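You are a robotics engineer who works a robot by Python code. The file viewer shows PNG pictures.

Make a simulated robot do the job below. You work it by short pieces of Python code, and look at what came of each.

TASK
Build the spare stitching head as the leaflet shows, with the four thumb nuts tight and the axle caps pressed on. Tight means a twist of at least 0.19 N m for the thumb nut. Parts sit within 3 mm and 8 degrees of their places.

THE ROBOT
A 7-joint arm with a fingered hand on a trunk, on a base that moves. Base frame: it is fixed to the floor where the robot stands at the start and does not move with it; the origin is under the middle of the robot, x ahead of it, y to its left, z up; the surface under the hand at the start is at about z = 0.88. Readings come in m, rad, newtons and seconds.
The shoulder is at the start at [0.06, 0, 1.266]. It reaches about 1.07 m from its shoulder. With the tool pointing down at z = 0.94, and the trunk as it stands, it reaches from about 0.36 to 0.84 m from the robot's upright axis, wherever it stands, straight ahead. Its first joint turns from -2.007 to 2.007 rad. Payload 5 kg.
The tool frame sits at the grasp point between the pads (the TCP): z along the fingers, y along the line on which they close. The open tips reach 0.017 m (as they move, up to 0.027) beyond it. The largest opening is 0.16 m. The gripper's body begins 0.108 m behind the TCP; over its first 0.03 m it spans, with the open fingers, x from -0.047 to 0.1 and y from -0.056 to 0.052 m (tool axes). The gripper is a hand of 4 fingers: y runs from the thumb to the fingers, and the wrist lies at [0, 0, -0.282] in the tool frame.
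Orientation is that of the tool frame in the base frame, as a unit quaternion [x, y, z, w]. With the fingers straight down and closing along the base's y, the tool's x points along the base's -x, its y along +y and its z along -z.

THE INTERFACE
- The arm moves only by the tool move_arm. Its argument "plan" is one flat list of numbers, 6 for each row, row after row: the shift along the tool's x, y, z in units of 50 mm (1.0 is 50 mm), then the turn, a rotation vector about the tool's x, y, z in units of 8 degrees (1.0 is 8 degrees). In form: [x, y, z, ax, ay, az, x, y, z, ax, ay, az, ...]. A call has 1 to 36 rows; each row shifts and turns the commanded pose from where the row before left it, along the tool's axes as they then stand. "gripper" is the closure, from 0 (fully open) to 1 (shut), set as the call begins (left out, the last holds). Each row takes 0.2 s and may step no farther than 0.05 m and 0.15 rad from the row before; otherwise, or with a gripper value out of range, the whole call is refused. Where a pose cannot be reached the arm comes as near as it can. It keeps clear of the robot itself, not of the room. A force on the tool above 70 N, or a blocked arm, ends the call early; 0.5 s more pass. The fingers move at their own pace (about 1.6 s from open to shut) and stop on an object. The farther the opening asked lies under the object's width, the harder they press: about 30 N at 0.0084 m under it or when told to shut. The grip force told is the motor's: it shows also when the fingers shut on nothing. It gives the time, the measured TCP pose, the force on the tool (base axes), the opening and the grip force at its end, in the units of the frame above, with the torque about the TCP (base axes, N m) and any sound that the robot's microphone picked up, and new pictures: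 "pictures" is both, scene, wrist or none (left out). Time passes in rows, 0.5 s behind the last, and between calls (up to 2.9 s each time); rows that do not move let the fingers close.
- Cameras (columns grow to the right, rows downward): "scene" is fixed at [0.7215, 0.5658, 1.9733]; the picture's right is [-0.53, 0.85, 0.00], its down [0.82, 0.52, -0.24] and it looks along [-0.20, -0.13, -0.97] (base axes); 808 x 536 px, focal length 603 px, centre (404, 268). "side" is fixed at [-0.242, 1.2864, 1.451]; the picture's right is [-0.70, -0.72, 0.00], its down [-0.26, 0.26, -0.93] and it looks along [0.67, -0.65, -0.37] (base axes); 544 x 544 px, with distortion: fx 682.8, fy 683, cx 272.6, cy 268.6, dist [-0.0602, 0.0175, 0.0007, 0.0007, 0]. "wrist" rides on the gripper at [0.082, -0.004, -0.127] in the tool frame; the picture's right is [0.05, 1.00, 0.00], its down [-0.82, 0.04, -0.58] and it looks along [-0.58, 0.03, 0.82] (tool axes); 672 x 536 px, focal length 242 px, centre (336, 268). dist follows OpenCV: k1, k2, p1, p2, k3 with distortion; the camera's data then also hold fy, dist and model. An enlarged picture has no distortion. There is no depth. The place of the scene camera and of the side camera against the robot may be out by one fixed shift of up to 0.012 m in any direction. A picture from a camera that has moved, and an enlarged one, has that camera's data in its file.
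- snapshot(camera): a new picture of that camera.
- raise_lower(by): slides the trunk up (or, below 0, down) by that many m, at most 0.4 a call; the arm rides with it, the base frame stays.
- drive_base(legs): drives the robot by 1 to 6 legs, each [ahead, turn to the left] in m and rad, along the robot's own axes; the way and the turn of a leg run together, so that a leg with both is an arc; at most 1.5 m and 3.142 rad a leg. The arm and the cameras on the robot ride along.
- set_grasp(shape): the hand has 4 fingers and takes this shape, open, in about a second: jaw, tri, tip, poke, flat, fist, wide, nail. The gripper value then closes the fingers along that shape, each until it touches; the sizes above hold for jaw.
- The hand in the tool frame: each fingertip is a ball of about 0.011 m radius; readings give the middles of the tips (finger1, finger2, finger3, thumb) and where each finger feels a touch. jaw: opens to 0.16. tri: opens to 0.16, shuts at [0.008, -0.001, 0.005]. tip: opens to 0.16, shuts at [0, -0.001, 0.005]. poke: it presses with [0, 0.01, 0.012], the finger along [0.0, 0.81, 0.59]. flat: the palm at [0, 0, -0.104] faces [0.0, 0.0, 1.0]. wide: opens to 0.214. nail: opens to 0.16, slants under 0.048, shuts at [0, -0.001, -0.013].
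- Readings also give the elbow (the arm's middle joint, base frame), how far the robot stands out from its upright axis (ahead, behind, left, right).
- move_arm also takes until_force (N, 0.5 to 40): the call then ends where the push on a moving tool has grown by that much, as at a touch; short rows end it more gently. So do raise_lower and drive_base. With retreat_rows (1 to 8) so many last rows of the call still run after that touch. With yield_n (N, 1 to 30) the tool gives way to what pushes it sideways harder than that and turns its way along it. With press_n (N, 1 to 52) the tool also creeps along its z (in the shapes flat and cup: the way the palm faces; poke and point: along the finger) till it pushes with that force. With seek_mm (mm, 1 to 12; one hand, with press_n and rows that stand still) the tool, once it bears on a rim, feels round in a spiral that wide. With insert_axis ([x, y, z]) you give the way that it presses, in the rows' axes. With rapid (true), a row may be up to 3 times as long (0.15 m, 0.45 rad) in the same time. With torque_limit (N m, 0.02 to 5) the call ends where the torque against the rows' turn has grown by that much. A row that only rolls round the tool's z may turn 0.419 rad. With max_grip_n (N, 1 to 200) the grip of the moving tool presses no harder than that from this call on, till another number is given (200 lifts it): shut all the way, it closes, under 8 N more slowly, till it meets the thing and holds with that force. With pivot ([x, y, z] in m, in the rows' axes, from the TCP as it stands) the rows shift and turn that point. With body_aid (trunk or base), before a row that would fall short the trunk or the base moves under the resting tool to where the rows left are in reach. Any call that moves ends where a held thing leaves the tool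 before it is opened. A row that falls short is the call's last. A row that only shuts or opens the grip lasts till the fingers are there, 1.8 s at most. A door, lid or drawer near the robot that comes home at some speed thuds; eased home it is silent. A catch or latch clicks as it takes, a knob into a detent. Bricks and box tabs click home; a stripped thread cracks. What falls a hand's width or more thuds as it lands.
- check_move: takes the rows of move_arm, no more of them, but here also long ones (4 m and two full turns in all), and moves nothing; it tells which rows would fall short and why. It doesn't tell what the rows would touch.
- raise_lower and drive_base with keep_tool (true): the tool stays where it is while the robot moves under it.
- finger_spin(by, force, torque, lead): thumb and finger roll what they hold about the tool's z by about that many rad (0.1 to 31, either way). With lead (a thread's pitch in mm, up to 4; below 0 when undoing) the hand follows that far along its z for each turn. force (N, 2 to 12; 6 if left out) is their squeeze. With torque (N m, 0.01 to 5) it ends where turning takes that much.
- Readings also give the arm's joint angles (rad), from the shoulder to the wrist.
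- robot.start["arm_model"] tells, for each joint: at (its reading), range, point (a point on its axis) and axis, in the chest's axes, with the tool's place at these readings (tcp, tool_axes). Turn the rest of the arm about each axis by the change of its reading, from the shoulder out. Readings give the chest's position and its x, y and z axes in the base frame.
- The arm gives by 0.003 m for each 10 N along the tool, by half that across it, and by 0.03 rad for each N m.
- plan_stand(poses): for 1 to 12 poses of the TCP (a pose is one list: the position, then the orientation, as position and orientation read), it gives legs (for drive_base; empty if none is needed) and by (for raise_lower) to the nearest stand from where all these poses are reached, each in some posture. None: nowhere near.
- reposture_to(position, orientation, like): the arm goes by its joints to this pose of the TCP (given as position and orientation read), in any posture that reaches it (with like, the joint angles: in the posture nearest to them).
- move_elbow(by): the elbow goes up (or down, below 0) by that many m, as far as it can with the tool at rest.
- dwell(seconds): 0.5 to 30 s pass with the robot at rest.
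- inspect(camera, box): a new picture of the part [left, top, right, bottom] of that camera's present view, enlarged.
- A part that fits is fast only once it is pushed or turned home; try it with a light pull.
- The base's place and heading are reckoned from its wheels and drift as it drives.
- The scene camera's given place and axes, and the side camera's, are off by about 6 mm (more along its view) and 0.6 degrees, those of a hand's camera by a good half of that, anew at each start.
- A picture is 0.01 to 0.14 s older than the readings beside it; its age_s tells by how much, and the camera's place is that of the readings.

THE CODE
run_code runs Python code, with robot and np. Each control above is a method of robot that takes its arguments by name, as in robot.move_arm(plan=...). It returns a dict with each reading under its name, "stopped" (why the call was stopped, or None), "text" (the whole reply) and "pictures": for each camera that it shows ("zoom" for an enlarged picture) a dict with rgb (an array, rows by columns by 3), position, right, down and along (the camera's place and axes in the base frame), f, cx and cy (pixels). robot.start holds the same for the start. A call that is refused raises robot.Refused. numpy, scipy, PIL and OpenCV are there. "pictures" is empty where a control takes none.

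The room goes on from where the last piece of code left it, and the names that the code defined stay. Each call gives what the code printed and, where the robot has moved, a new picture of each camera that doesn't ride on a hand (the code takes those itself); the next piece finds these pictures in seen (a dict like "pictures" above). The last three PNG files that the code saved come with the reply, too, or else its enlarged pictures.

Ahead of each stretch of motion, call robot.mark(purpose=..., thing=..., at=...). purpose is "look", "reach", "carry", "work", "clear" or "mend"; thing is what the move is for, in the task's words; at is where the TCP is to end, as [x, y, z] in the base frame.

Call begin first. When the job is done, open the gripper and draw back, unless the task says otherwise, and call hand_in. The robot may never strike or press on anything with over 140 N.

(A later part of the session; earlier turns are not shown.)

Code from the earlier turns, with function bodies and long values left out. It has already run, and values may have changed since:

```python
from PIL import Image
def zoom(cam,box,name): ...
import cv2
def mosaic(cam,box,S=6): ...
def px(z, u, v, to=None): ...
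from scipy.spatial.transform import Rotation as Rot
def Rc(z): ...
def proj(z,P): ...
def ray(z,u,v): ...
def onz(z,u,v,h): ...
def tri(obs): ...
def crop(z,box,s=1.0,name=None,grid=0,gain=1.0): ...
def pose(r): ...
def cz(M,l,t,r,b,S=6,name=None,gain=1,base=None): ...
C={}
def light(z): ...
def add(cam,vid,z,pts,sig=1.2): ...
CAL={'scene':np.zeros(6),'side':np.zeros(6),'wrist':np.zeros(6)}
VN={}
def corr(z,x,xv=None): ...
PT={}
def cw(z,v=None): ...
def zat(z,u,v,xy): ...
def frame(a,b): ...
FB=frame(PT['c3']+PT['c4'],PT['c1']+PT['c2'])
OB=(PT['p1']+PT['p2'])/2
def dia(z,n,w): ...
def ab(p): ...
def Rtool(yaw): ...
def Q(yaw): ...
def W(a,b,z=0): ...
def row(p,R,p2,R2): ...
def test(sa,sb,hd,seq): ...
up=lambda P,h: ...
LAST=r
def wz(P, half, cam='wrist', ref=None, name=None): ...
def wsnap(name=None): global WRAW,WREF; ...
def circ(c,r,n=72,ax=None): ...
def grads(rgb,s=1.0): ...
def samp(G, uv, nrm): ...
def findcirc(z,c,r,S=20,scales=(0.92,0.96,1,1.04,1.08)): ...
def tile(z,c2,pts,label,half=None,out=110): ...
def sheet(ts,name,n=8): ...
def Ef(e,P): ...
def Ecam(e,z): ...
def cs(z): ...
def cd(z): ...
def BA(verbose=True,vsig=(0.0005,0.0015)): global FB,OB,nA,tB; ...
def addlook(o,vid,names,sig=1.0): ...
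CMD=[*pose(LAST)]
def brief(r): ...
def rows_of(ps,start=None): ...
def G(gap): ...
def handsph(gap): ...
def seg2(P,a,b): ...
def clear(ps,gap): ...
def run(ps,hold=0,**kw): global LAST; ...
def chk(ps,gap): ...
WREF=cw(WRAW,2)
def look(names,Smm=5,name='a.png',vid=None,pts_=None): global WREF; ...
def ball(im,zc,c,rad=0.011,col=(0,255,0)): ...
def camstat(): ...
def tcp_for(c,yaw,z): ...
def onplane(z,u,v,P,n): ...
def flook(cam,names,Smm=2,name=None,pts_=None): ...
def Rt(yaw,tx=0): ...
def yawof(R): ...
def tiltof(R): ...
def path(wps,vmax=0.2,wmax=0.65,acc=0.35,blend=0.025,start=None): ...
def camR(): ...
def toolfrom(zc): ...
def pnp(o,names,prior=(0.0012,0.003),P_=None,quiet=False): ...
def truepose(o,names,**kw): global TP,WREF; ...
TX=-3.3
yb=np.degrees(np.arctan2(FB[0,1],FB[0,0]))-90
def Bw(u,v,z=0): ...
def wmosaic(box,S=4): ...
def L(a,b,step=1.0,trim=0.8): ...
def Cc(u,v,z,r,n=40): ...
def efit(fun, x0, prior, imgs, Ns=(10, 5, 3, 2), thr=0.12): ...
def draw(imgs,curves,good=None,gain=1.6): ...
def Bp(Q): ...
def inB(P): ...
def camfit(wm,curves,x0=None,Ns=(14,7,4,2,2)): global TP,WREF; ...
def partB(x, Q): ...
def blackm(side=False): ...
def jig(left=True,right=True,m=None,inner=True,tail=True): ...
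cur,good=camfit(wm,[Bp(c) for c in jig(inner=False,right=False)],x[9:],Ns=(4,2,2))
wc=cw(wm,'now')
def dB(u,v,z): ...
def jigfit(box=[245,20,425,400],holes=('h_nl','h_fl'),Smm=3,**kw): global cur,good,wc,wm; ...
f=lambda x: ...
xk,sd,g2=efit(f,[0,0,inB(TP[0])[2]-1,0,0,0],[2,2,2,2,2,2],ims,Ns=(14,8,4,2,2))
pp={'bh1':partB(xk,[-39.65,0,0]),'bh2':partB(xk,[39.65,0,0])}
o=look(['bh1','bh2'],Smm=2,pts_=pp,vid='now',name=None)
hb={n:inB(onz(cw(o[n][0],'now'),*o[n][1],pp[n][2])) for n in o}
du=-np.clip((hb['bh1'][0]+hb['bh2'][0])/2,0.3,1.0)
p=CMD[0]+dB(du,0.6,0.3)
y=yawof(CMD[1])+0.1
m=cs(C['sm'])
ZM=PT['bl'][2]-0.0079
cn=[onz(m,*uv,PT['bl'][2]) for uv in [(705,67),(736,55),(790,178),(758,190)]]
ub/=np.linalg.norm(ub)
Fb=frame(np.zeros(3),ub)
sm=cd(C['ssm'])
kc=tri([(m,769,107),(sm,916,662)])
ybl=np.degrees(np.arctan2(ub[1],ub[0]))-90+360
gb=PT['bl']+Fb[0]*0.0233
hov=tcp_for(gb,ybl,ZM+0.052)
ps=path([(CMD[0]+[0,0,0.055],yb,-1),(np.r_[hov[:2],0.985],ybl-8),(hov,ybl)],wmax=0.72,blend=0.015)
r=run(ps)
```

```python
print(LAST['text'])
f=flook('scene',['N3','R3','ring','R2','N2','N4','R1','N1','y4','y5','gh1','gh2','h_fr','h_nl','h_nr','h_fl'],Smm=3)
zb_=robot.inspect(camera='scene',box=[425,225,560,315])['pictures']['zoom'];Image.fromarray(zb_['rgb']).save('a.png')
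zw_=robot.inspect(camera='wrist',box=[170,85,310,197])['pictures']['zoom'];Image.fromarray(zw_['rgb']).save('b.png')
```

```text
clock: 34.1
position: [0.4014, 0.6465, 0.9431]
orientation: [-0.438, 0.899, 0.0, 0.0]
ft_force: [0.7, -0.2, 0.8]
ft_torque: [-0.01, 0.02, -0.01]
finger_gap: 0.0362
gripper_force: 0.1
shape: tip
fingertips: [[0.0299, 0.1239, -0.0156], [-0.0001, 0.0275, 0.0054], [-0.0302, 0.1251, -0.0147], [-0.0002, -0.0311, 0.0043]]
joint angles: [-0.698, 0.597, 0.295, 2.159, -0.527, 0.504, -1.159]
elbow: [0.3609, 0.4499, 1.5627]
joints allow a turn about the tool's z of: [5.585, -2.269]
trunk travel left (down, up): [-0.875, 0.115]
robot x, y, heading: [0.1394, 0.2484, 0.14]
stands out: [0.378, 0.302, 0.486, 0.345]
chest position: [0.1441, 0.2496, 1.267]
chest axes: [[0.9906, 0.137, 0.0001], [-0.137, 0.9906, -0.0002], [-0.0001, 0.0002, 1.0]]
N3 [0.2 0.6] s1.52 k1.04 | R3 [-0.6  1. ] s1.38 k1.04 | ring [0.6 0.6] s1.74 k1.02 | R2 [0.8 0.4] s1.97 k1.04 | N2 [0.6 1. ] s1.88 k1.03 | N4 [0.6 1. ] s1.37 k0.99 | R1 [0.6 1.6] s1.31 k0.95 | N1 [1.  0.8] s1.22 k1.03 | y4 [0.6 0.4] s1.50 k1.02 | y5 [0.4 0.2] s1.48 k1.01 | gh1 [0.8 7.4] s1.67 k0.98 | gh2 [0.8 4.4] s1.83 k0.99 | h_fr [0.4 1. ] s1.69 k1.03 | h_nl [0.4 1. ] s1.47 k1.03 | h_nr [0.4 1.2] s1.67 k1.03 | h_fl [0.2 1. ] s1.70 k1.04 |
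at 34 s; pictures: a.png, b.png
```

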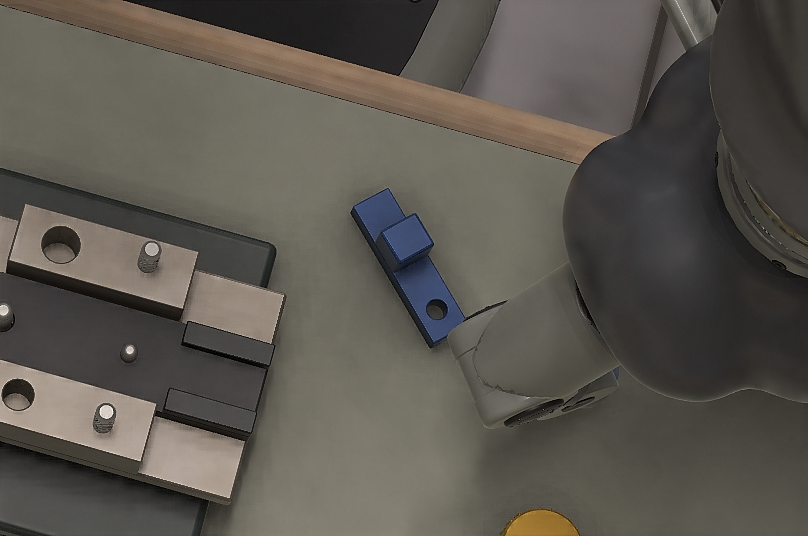

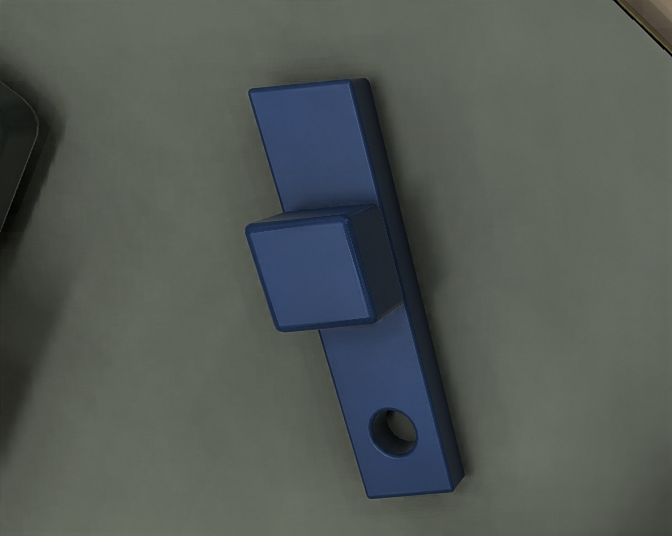

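```python
def bluem():
    c=[L((-9,6.3,0),(15,6.3,0),.7),L((-9,-6.3,0),(15,-6.3,0),.7),L((29,6.3,0),(40,6.3,0),.7),L((29,-6.3,0),(40,-6.3,0),.7),L((-9,-6.3,0),(-9,6.3,0),.7),L((40,-6.3,0),(40,6.3,0),.7),Cc(0,0,0,3.3)]
    k=[(15.9,-6.2,13.8),(27.3,-6.2,13.8),(27.3,6.2,13.8),(15.9,6.2,13.8)]
    return c+[L(k[i],k[(i+1)%4],.7) for i in range(4)]
sb_=cs(zb_);h=onz(sb_,437,309,PT['bl'][2]);e=onz(sb_,371,197,PT['bl'][2]);hb_=inB(h);d=inB(e)-hb_
xb=np.r_[hb_,0,0,np.degrees(np.arctan2(d[1],d[0]))]
f=lambda x:[(0,proj(sb_,partB([x[0],x[1],hb_[2],0,0,x[2]],c))) for c in bluem()]
x,sd,g2=efit(f,xb[[0,1,5]],[1,1,2],{0:sb_},Ns=(4,2,2));xb[[0,1,5]]=x;print(xb,g2.mean())
PT['bl2']=partB(xb,[0,0,0])
f2=lambda x:[(0,proj(corr(zw_,CAL['wrist'],x),partB(xb,c))) for c in bluem()]
x,sd,g3=efit(f2,np.zeros(6),[.001]*3+[.002]*3,{0:zw_},Ns=(16,8,4,2));print(x*1000,g3.mean())
tp=toolfrom(corr(zw_,CAL['wrist'],x));print(tp[0],tp[0]-CMD[0],yawof(tp[1]))
Image.fromarray(draw({0:zw_},f2(x),g3)[0]).save('a.png')
gb=partB(xb,[23.3,0,0]);ybl=yb+xb[5];print(gb,ybl,inB(gb))
for y,z in[(-0.025,0.004),(-0.035,-0.013),(-0.055,-0.045)]: print(inB(tcp_for(gb,ybl,ZM+0.0225)+Rtool(ybl)@[0,y,z]))
print('foot corner',inB(onz(sb_,276,248,ZM+0.011)))
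```

```text
[167.0522  50.0932 -33.7763   0.       0.     134.3592] 0.8166666666666667
[-0.5082 -0.9313  0.275  -0.071   0.1935 -0.4103] 0.7708333333333334
[0.402  0.6448 0.9408] [-0.0009 -0.0013 -0.0021] -218.16054705495253
[0.4106 0.5624 0.8988] 149.53461745740134 [150.7619  66.752  -33.7763]
[133.8886  50.252  -23.1763]
[126.7389  43.2604  -6.1763]
[112.4395  29.2773  25.8237]
foot corner [114.5516  53.7377 -30.6763]
at 34 s; pictures: a.png
```

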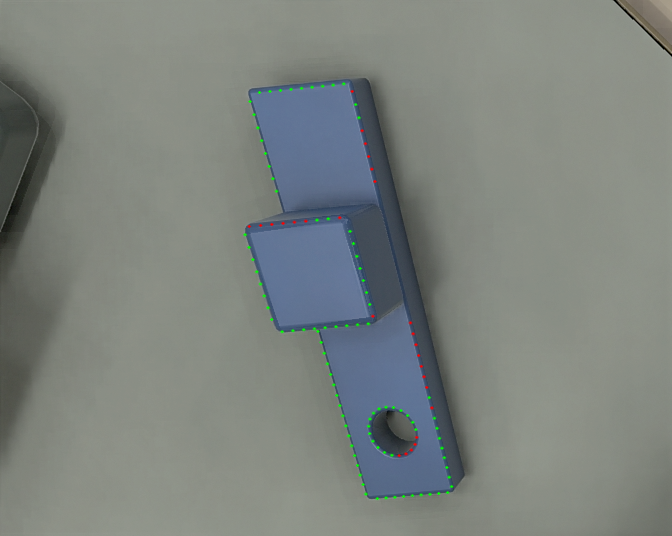

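```python
TX=3.0
gpos=tcp_for(gb+Rtool(ybl)[:,1]*0.0018,ybl,ZM+0.0222)
robot.mark(purpose='reach',thing='blue piece',at=[float(x) for x in gpos])
CMD[0]=tp[0].copy()
hov=gpos+[0,0,0.026]+Rtool(ybl)[:,1]*0.0
ps=path([(hov,ybl,TX)],vmax=0.1);r=run(ps,gripper=G(0.021))
wsnap('b.png');camstat()
def partcam(curves,P,half,Ns=(20,10,5,2,2),name='a.png'):
    global TP,WREF
    z=wz(P,half);f2=lambda x:[(0,proj(corr(z,CAL['wrist'],x),c)) for c in curves]
    x,sd,g3=efit(f2,np.zeros(6),[.001]*3+[.002]*3,{0:z},Ns=Ns);VN['now']=x;WREF=cw(WRAW,'now');TP=toolfrom(WREF)
    print('cam',(x*1000).round(2),'inl %.2f'%g3.mean(),'true tcp',TP[0],'yaw %.2f tx %.2f'%(yawof(TP[1]),tiltof(TP[1])),'true-cmd',((TP[0]-CMD[0])*1000).round(1))
    if name: Image.fromarray(draw({0:z},f2(x),g3)[0]).save(name)
    return TP
partcam([partB(xb,c) for c in bluem()],gb+[0,0,0.008],0.04)
zs=wz(Bw(125,45,0),0.05,'side',name='c.png')
```

```text
t 35.8 pos [0.4067 0.5644 0.9406] yaw -210.09 tilt [ 48. -23.] F [-0.5, 0.4, -0.4] T [0.0, -0.02, -0.02] gap 0.0204 grip 0.0 | read-cmd mm [-1.2  0.4  1.5] 
  tips [-0.0006, 0.0208, 0.0057] [0.0, -0.0227, 0.0036] q [-0.675, 0.506, 0.227, 2.363, -0.63, 0.37, -1.182] chest z 1.267 ["joints allow a turn about the tool's z of: [5.934, -2.269]"]
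cam [ 0.03 -0.79  1.01  0.28  0.11 -0.36] inl 0.71 true tcp [0.407  0.5645 0.9398] yaw -210.19 tx 3.01 true-cmd [-0.9  0.5  0.7]
at 36 s; pictures: scene, side, b.png, a.png, c.png
```

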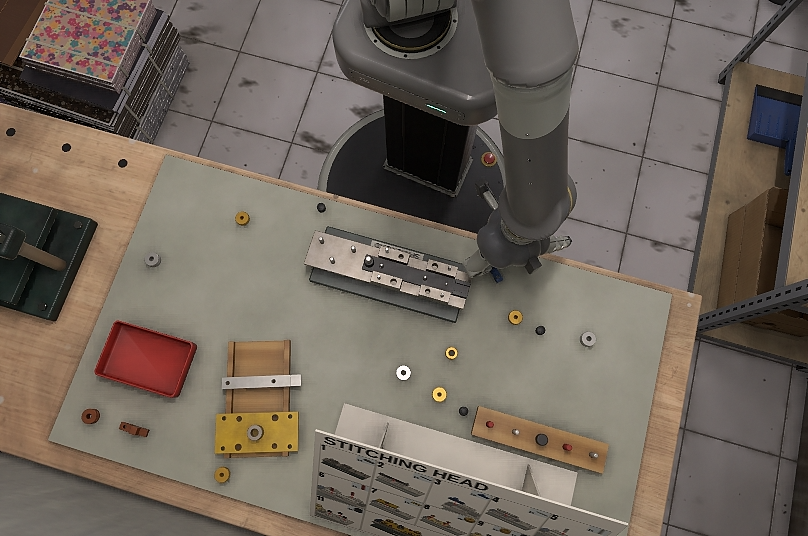

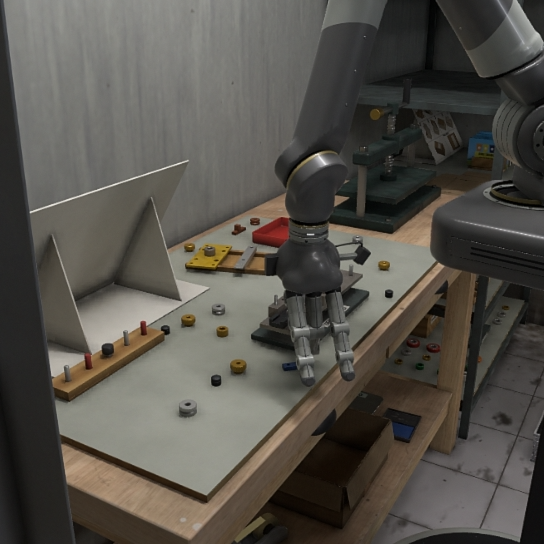

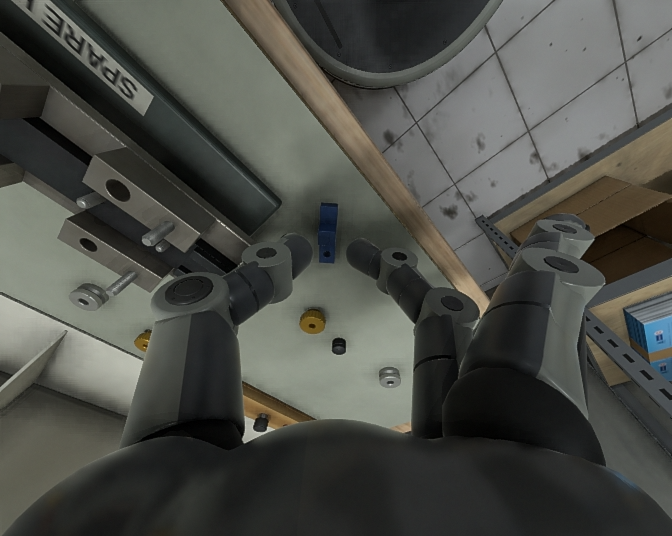

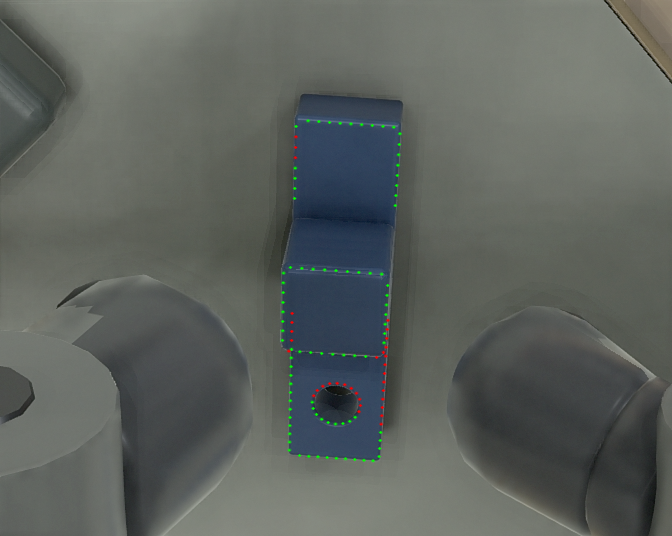

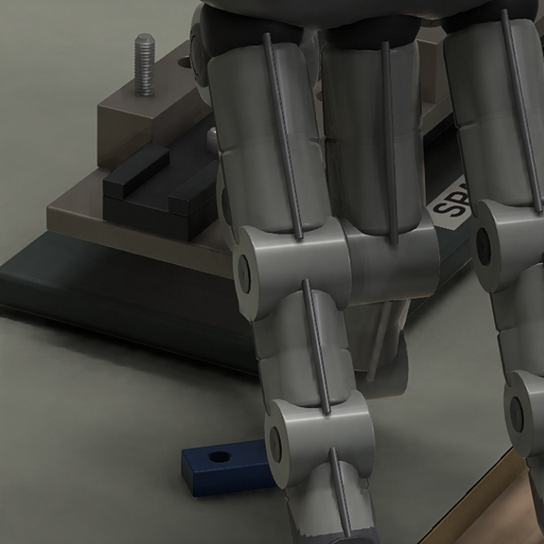

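```python
CMD[0]=TP[0].copy()
r=run(path([(gpos+[0,0,0.012],ybl,TX),(gpos,ybl,TX)],vmax=0.025,blend=0.004),until_force=2.5)
if not r['stopped']:
    r=run([],hold=1,gripper=G(0.005),max_grip_n=15);print(r['fingertips'])
wsnap();zt=wz(gb+[0,0,0.008],0.04,name='a.png')
```

```text
t 37.7 pos [0.4068 0.5647 0.9178] yaw -210.25 tilt [ 48. -23.] F [-0.6, 0.3, -0.1] T [0.0, 0.03, 0.03] gap 0.0201 grip 0.2 | read-cmd mm [-1.1  0.7  4.7] 
  tips [-0.0006, 0.0208, 0.0057] [0.0, -0.0227, 0.0036] q [-0.73, 0.569, 0.168, 2.353, -0.66, 0.304, -1.117] chest z 1.2669 ["joints allow a turn about the tool's z of: [5.934, -2.269]", "stopped in row 6: the force on the tool changed by as much as was asked; the commanded pose now lies on the row's line, as far along as the tool got"]
STOPPED: stopped in row 6: the force on the tool changed by as much as was asked; the commanded pose now lies on the row's line, as far along as the tool got
at 38 s; pictures: scene, side, a.png
```

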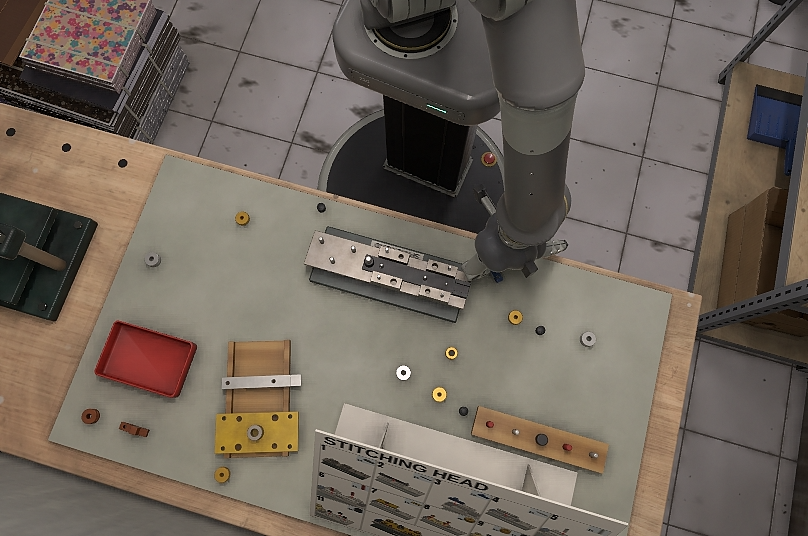

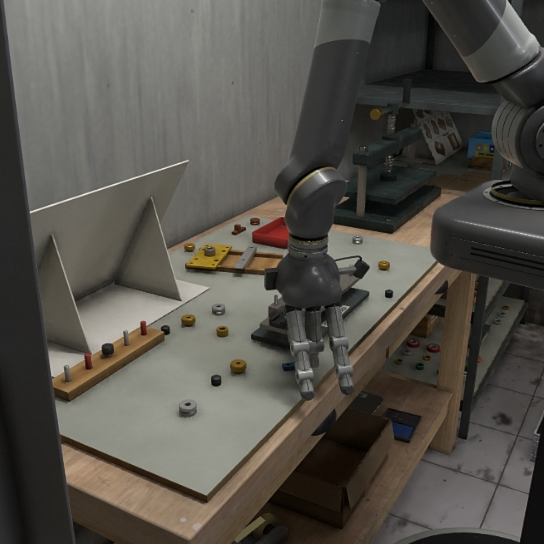

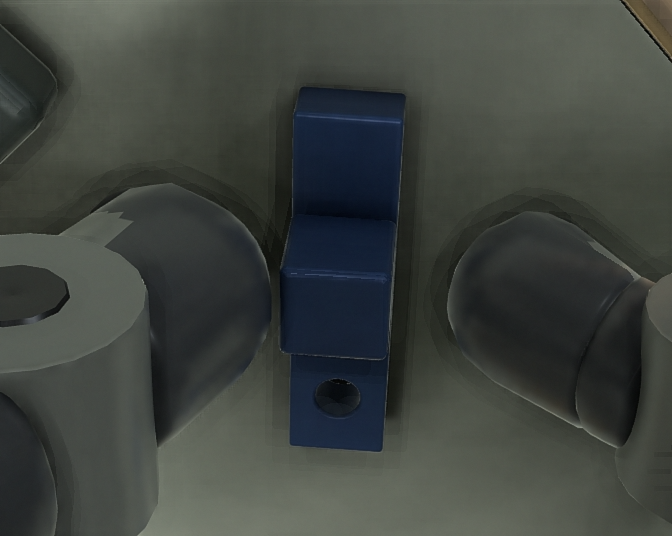

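```python
wsnap();partcam([partB(xb,c) for c in bluem()],gb+[0,0,0.008],0.04,name=None)
CMD[0]=TP[0].copy()
g=np.r_[CMD[0][:2],ZM+0.0222]+Rtool(ybl)[:,1]*0.0003
ps=[(CMD[0].copy(),CMD[1].copy())]*2+path([(g,ybl,TX)],vmax=0.012)
r=run(ps,gripper=G(0.0135),max_grip_n=15,until_force=3.5)
wsnap();zt=wz(gb+[0,0,0.008],0.04,name='a.png')
```

```text
cam [ 0.17 -0.61 -0.31  0.51 -0.2  -0.29] inl 0.62 true tcp [0.4076 0.5639 0.9165] yaw -210.23 tx 3.13 true-cmd [ 0.8 -0.8 -1.3]
t 39.6 pos [0.4082 0.5644 0.9172] yaw -210.25 tilt [ 48. -23.] F [-1.1, -0.4, 0.9] T [0.01, 0.01, 0.0] gap 0.0141 grip 6.5 | read-cmd mm [0.9 0.3 4.1] 
  tips [0.0, 0.014, 0.0052] [-0.0008, -0.0177, 0.0031] q [-0.728, 0.572, 0.168, 2.351, -0.66, 0.302, -1.117] chest z 1.2669 ['touch: [-, [-0.0004, 0.0065, 0.0052], -, [-0.0002, -0.007, 0.0042]]', "joints allow a turn about the tool's z of: [5.934, -2.269]", "stopped in row 4: the force on the tool changed by as much as was asked; the commanded pose now lies on the row's line, as far along as the tool got"]
STOPPED: stopped in row 4: the force on the tool changed by as much as was asked; the commanded pose now lies on the row's line, as far along as the tool got
at 40 s; pictures: scene, side, a.png
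```

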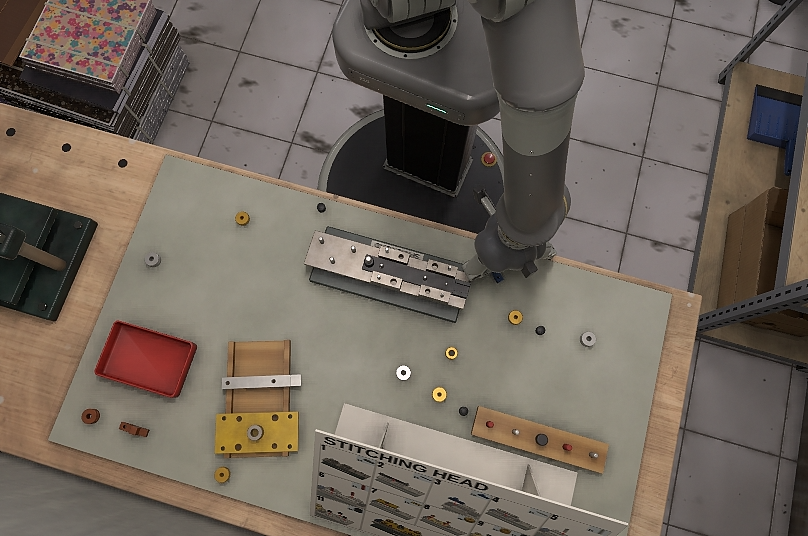

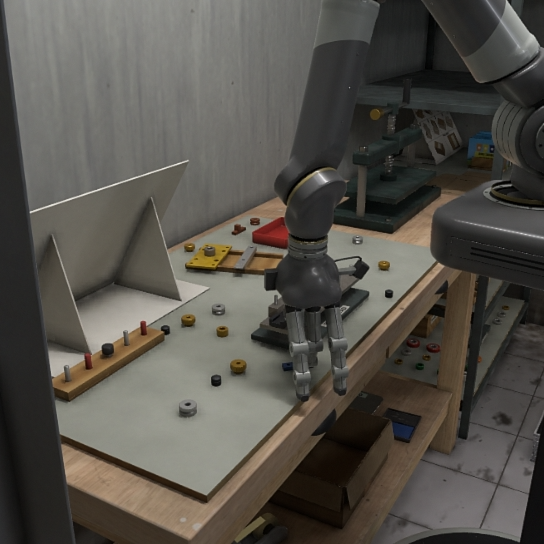

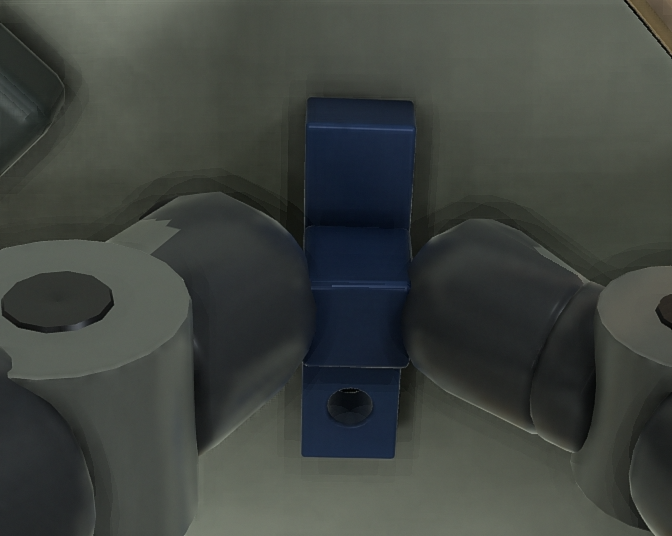

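```python
CMD[0]=TP[0]+Rtool(ybl)[:,1]*0.0003
robot.mark(purpose='carry',thing='blue piece',at=[float(x) for x in Bw(102,0,33)])
r=run([],hold=1,gripper=G(0.004),max_grip_n=11);print(r['fingertips'])
hov=tcp_for(Bw(101.6,0),yb,OB[2]+0.047)
ps=path([(CMD[0]+[0,0,0.05]+Rtool(ybl)[:,1]*0.004,ybl,TX),(np.r_[(CMD[0][:2]+hov[:2])/2,1.012],(ybl+yb)/2+10,TX),(np.r_[hov[:2],1.008],yb,TX),(hov,yb,TX)],wmax=0.7,blend=0.012);chk(ps,0.012)
r=run(ps);print(r['fingertips'])
wsnap('b.png')
zs=wz(Bw(95,0,25),0.04,'side',name='a.png')
zt=wz(Bw(85,0,20),0.045,name='c.png')
```

```text
t 40.2 pos [0.4083 0.5643 0.9173] yaw -210.25 tilt [ 49. -25.] F [0.1, -0.6, 0.3] T [0.04, 0.03, 0.04] gap 0.0129 grip 10.6 | read-cmd mm [1.  0.2 0.8] 
  tips [0.0, 0.014, 0.0052] [0.0001, -0.0175, 0.0044] q [-0.728, 0.572, 0.168, 2.351, -0.66, 0.302, -1.117] chest z 1.267 ['mean force: [-0.08, 0.1, 0.5]', 'touch: [-, [-0.0008, 0.0056, 0.005], -, [0.0, -0.0066, 0.0037]]', "joints allow a turn about the tool's z of: [5.934, -2.269]"]
[[0.0296, 0.0955, 0.0044], [0.0, 0.014, 0.0052], [-0.0297, 0.0961, 0.0041], [0.0001, -0.0175, 0.0044]]
rows 22 leaflet clearance 0.148 every row is in reach
t 45.0 pos [0.49   0.5322 0.979 ] yaw 15.53 tilt [-54. -14.] F [-0.4, -0.6, -1.2] T [0.01, -0.02, 0.02] gap 0.0126 grip 11.2 | read-cmd mm [ 0.7 -0.6 -0.6] 
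  tips [0.0, 0.014, 0.0052] [0.0001, -0.0175, 0.0044] q [-0.682, 0.454, -0.08, 2.239, -0.021, 0.581, 0.215] chest z 1.267 ['touch: [-, [-0.0003, 0.0067, 0.0045], -, [0.0001, -0.007, 0.0042]]', "joints allow a turn about the tool's z of: [4.363, -4.014]"]
[[0.0296, 0.0955, 0.0044], [0.0, 0.014, 0.0052], [-0.0306, 0.0949, 0.0045], [0.0001, -0.0175, 0.0044]]
at 45 s; pictures: scene, side, b.png, a.png, c.png
```

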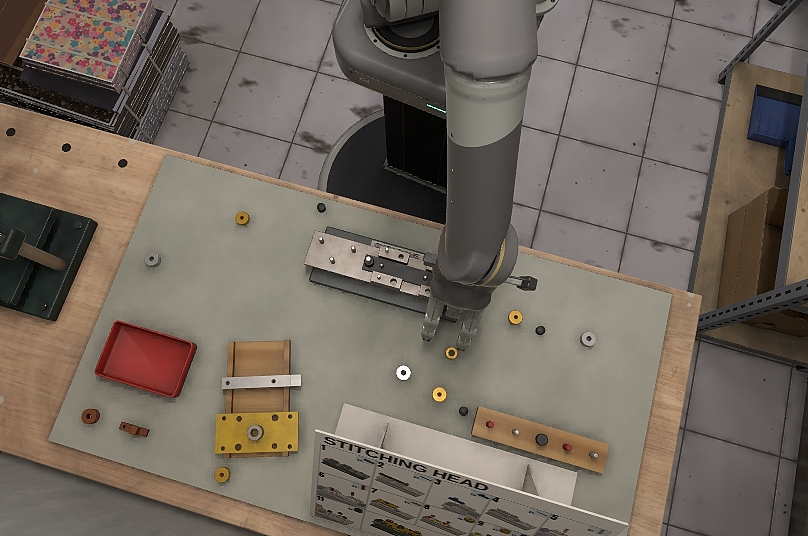

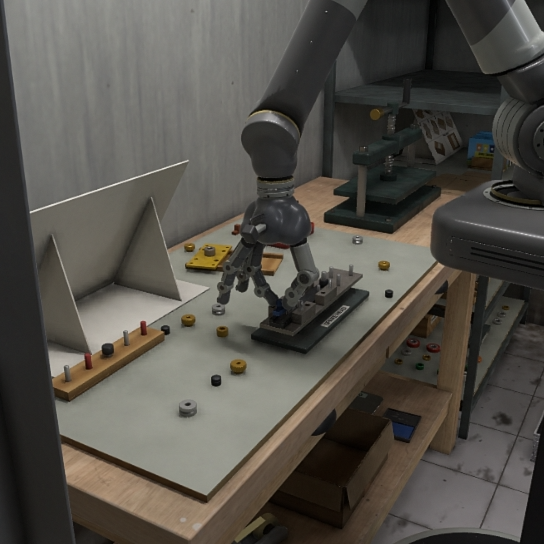

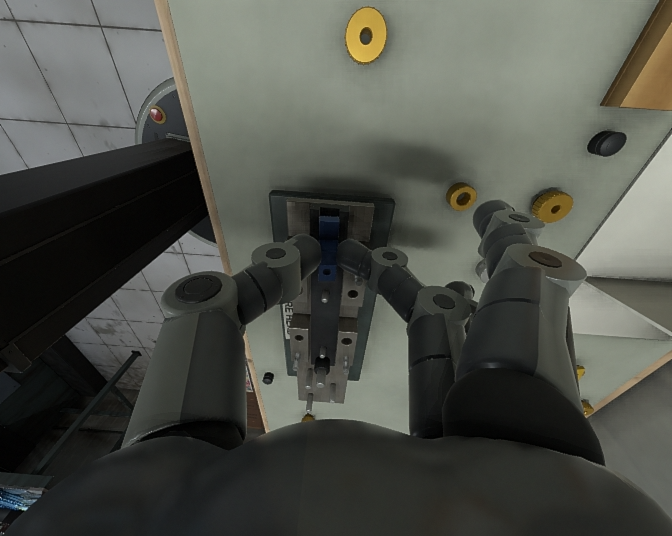

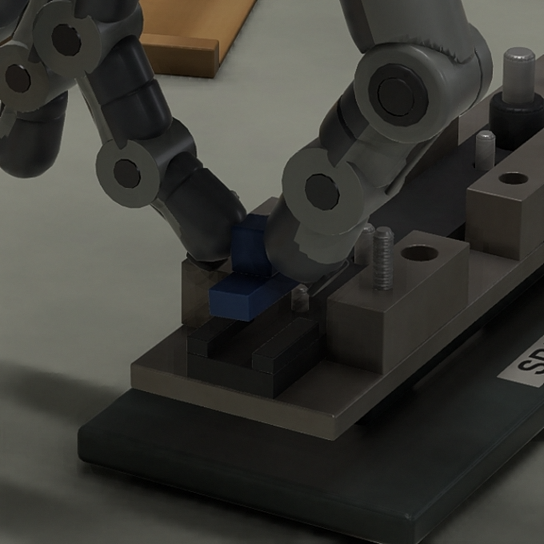

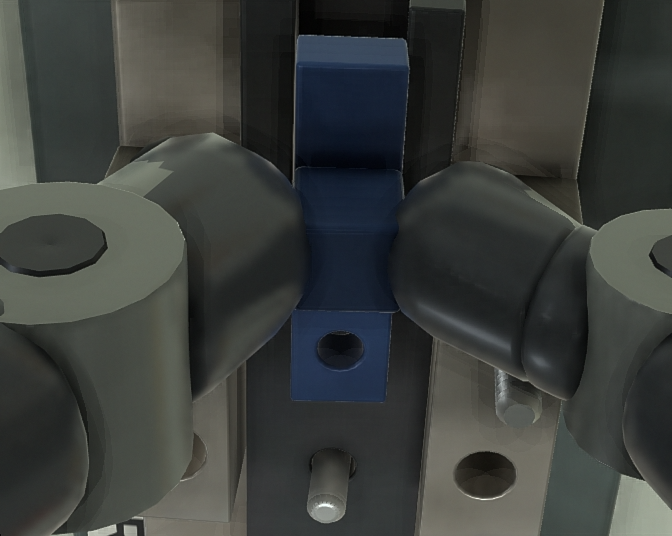

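```python
jigfit(box=[255,180,405,410],holes=('h_fl','h_nr','h_fr'),inner=True,right=True)
sc_=cd(wz(Bw(95,0,18),0.03,'side'));ims={0:wc,1:sc_}
def blackseat():
    c=[L((118.7,-7,0),(118.7,7,0)),L((-50,14,0),(60,14,0),2),L((-50,-14,0),(60,-14,0),2)]
    for sg in(1,-1): c+=[L((103,sg*7.1,4.3),(118.7,sg*7.1,4.3)),L((103,sg*14,4.3),(118.7,sg*14,4.3)),L((118.7,sg*7,4.3),(118.7,sg*13.8,4.3),.5)]
    return c
sideb=[L((118.7,-14,-7.1),(118.7,-14,4.3),.5),L((118.7,14,-7.1),(118.7,14,4.3),.5),L((118.7,-14,-7.1),(118.7,14,-7.1)),L((92.1,7,4.3),(92.1,14,4.3),.5),L((118.7,7,0),(118.7,7,4.3),.5),L((118.7,-7,0),(118.7,-7,4.3),.5),L((92.1,7,4.3),(118.7,7,4.3))]
kx=lambda x:[x[0],x[1],7.1,0,0,x[2]]
fk=lambda x:[(0,proj(wc,partB(kx(x),c))) for c in blackseat()]+[(1,proj(sc_,partB(kx(x),c))) for c in sideb]
XK,sd,g1=efit(fk,[0,0,0],[.6,.6,.4],ims,Ns=(6,4,2,2));print('black',XK.round(2),sd.round(2),g1.mean())
pin=inB(partB(kx(XK),[78.6,0,0]));print('pin',pin)
bw=[L((-9,6.3,0),(8,6.3,0),.7),L((-9,-6.3,0),(8,-6.3,0),.7),L((30,6.3,0),(40,6.3,0),.7),L((30,-6.3,0),(40,-6.3,0),.7),L((-9,-6.3,0),(-9,6.3,0),.7),L((40,-6.3,0),(40,6.3,0),.7),Cc(0,0,0,3.3),L((40,-6.3,-7.9),(40,6.3,-7.9),.7),L((15.9,-6.2,13.8),(15.9,6.2,13.8),.7),L((27.3,-6.2,13.8),(27.3,6.2,13.8),.7)]
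bs=[L((40,-6.3,-7.9),(40,6.3,-7.9),.7),L((40,-6.3,-7.9),(40,-6.3,0),.7),L((40,6.3,-7.9),(40,6.3,0),.7),L((40,-6.3,0),(40,6.3,0),.7),L((40,6.3,-7.9),(22,6.3,-7.9),.7),L((40,-6.3,0),(28,-6.3,0),.7),L((27.3,-6.2,0),(27.3,-6.2,13.8),.7),L((27.3,6.2,0),(27.3,6.2,13.8),.7),L((27.3,-6.2,13.8),(27.3,6.2,13.8),.7)]
fb=lambda x:[(0,proj(wc,partB(x,c))) for c in bw]+[(1,proj(sc_,partB(x,c))) for c in bs]
t=inB(TP[0]);xb2,sd,g2=efit(fb,[t[0]-23.3,t[1]+1,t[2]-17.7,0,0,0],[2,2,2,4,4,3],ims,Ns=(12,8,4,2,2));print('blue',xb2.round(2),sd.round(2),g2.mean())
D=draw(ims,cur+fk(XK)+fb(xb2),np.r_[good,g1,g2]);Image.fromarray(D[0][:720]).save('a.png');Image.fromarray(cv2.resize(D[1][100:450,100:450],None,fx=2,fy=2)).save('b.png')
```

```text
h_fl [-4.6 -2.8] s1.35 k0.97 | h_nr [-1.8 -4.4] s1.34 k0.96 | h_fr [-3.6 -4.2] s1.36 k0.96 | 
cam [ 0.45  1.53  0.37 -3.    0.04  0.48] sd [0.33 0.18 0.2  0.77 1.55 1.24] inl 393/770
true tcp B [100.8   -3.84  45.68] yaw 15.48 tx 3.15 pitch 0.33 true-read [ 1.8  0.4 -0.8] true-cmd [ 2.6 -0.1 -1.3]
black [-0.06 -0.35  0.05] [0.09 0.06 0.04] 0.5355029585798816
pin [78.5393 -0.2815  7.1   ]
blue [77.96 -1.61 29.    4.2   0.06 -0.3 ] [0.08 0.07 0.15 0.9  0.2  0.16] 0.6768802228412256
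at 45 s; pictures: a.png, b.png
```

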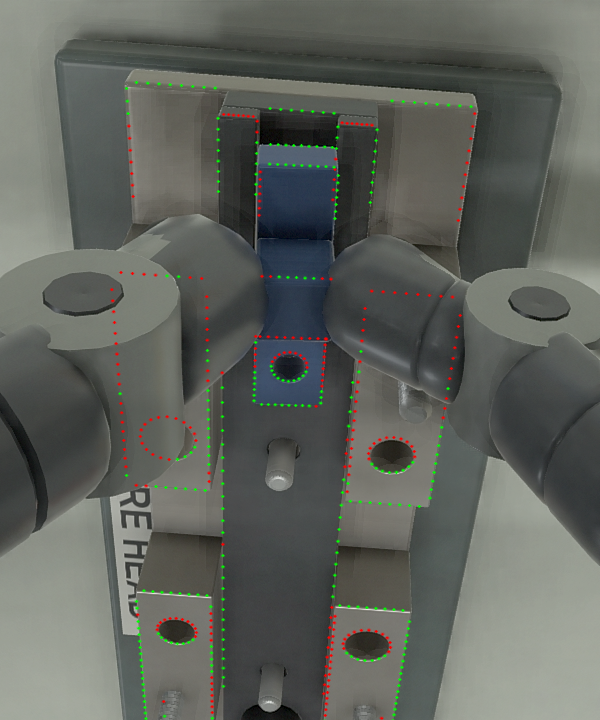

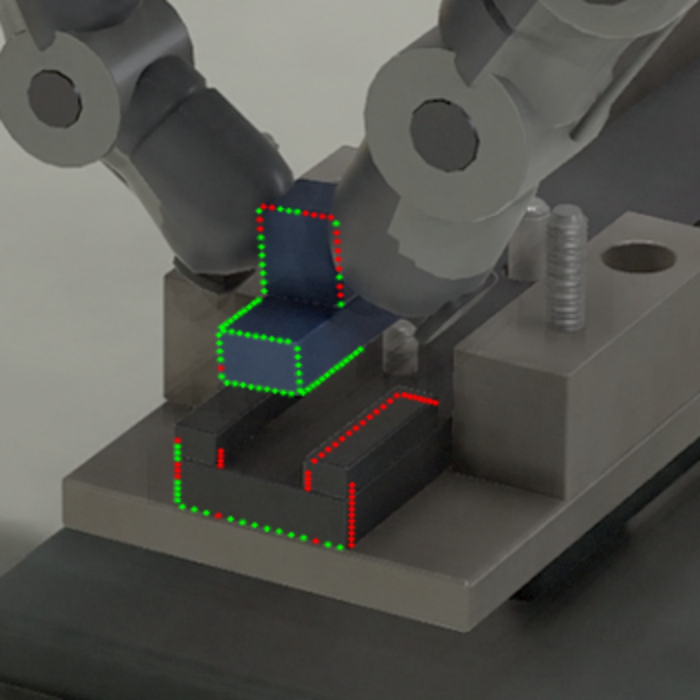

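```python
def XR(x): return partB(x,[0,0,0]),FB.T@Rot.from_euler('xyz',x[3:6],degrees=True).as_matrix()
def retarget(xnow,xwant,keep_pitch=True):
    # tool waypoint that takes the held part from xnow to xwant
    pn,Rn=XR(xnow);pw,Rw=XR(xwant);Rd=Rw@Rn.T
    p=pw+Rd@(TP[0]-pn);R=Rd@CMD[1]
    CMD[0]=TP[0].copy()
    return p,yawof(R),tiltof(R)
xn=xb2.copy();xn[3]=3.7;xn[4]=0
wp=retarget(xn,[pin[0],pin[1],23.3,0,0,XK[2]]);print(inB(wp[0]),wp[1:])
r=run(path([wp],vmax=0.015,wmax=0.1),until_force=3)
def bluefit(x0):
    global sc_,ims
    jigfit(box=[255,180,405,410],holes=('h_fl','h_nr','h_fr'),inner=True,right=True)
    sc_=cd(wz(Bw(95,0,18),0.03,'side'));ims={0:wc,1:sc_}
    x,sd,g2=efit(fb,x0,[2,2,2,3,3,3],ims,Ns=(10,6,4,2,2));print('blue',x.round(2),sd.round(2),g2.mean())
    D=draw(ims,cur+fb(x),np.r_[good,g2]);Image.fromarray(D[0][:720]).save('a.png');Image.fromarray(cv2.resize(D[1][100:450,100:450],None,fx=2,fy=2)).save('b.png');return x
xb2=bluefit([pin[0],pin[1],23.3,0,0,0])
```

```text
[101.3842  -1.2904  40.0874] (np.float64(15.522546348621105), np.float64(-0.6999498953274601))
t 46.4 pos [0.4881 0.5334 0.9737] yaw 15.53 tilt [10.  7.] F [-0.8, 0.2, -0.5] T [0.0, -0.02, 0.0] gap 0.0126 grip 11.0 | read-cmd mm [-1.1  0.9  1.1] 
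  tips [0.0, 0.014, 0.0052] [0.0001, -0.0175, 0.0044] q [-0.73, 0.44, -0.103, 2.295, -0.014, 0.461, 0.291] chest z 1.267 ['touch: [-, [0.0002, 0.0054, 0.0054], -, [0.0002, -0.0069, 0.0042]]', "joints allow a turn about the tool's z of: [4.363, -4.189]"]
h_fl [-9.6 -8. ] s1.40 k0.97 | h_nr [-5.8 -8.2] s1.33 k0.96 | h_fr [-7.8 -8.2] s1.36 k0.96 | 
cam [ 0.93  2.4   0.19 -4.25 -0.87 -0.09] sd [0.29 0.17 0.18 0.75 1.42 1.12] inl 409/770
true tcp B [101.58  -1.2   39.87] yaw 15.56 tx -0.73 pitch 0.41 true-read [ 1.  -0.7 -1.3] true-cmd [-0.1  0.2 -0.2]
blue [78.76 -0.33 23.    1.24 -0.18 -0.17] [0.08 0.08 0.17 0.91 0.23 0.16] 0.6601671309192201
at 46 s; pictures: scene, side, a.png, b.png
```

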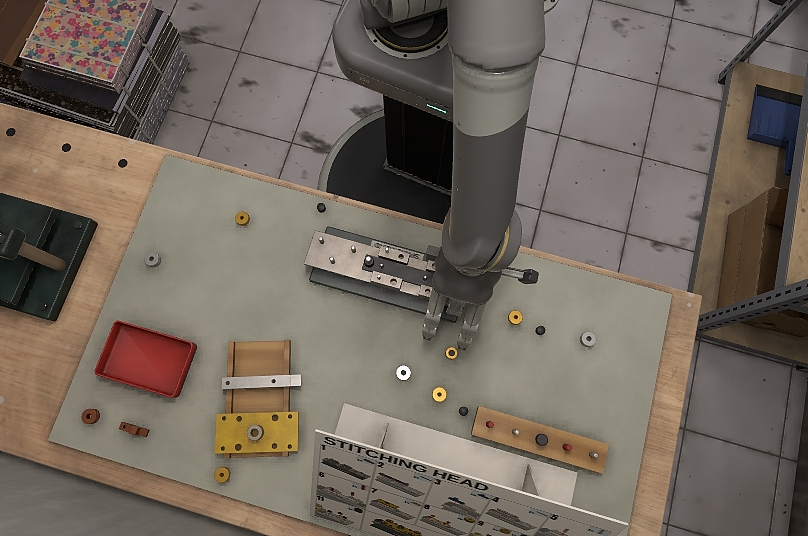

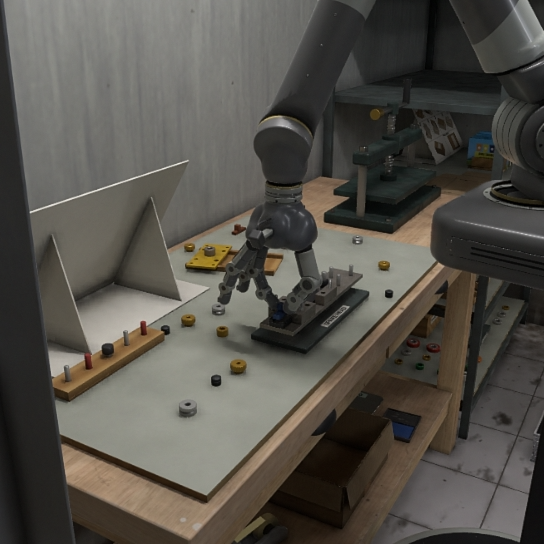

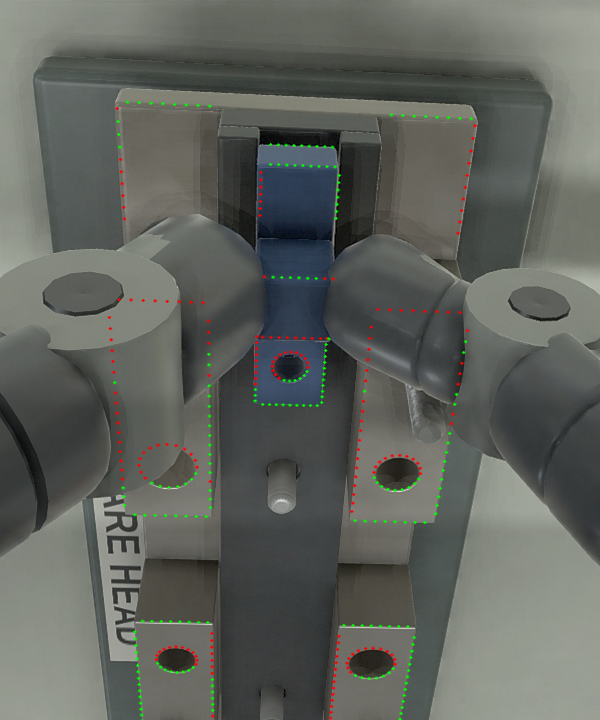

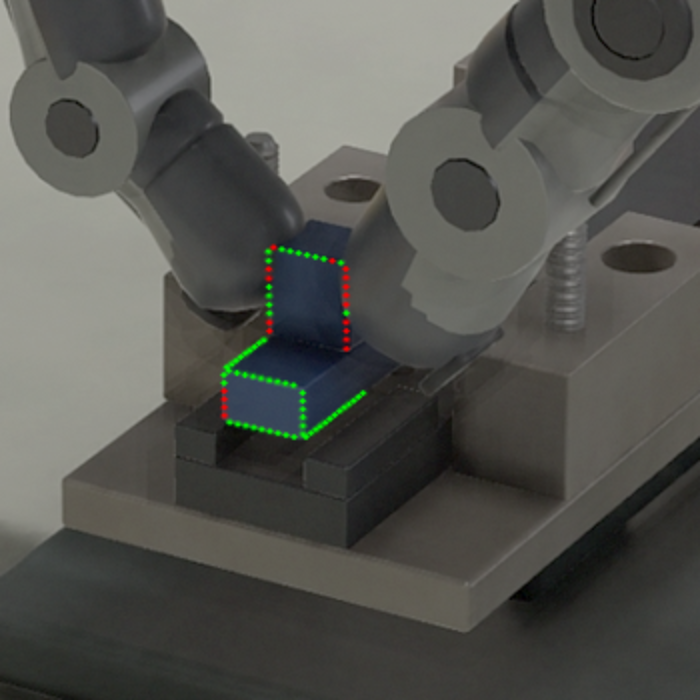

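```python
CMD[0]=TP[0].copy()
y=yawof(CMD[1]);t=tiltof(CMD[1])
r=run(path([(CMD[0]+dB(-0.2,0.05,-9),y,t)],vmax=0.01),until_force=3)
xb2=bluefit([pin[0],pin[1],15.3,0,0,0])
```

```text
t 48.1 pos [0.4887 0.5348 0.9662] yaw 15.53 tilt [12.  6.] F [-0.3, 0.2, 0.7] T [0.0, 0.0, 0.02] gap 0.0125 grip 10.8 | read-cmd mm [-0.4  2.3  2.8] 
  tips [0.0, 0.014, 0.0052] [0.0001, -0.0175, 0.0044] q [-0.726, 0.461, -0.098, 2.292, -0.005, 0.442, 0.295] chest z 1.267 ['touch: [-, [-0.0003, 0.0064, 0.0052], -, [-0.0004, -0.0064, 0.0039]]', "joints allow a turn about the tool's z of: [4.363, -4.189]", "stopped in row 5: the force on the tool changed by as much as was asked; the commanded pose now lies on the row's line, as far along as the tool got"]
STOPPED: stopped in row 5: the force on the tool changed by as much as was asked; the commanded pose now lies on the row's line, as far along as the tool got
h_fl [-10.2   6.2] s1.35 k0.97 | h_nr [-5.6  3.4] s1.32 k0.96 | h_fr [-8.   3.8] s1.35 k0.96 | 
cam [ 1.1   0.31 -0.04 -3.48  0.01  0.08] sd [0.27 0.29 0.18 1.43 1.43 1.1 ] inl 397/770
true tcp B [102.24  -1.47  32.66] yaw 15.59 tx -0.79 pitch 0.34 true-read [ 0.5 -1.4 -1. ] true-cmd [ 0.5 -1.4 -1. ]
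blue [79.13 -0.67 16.6   0.23  1.2  -0.19] [0.08 0.06 0.15 0.94 0.18 0.16] 0.6211699164345403
at 48 s; pictures: scene, side, a.png, b.png
```

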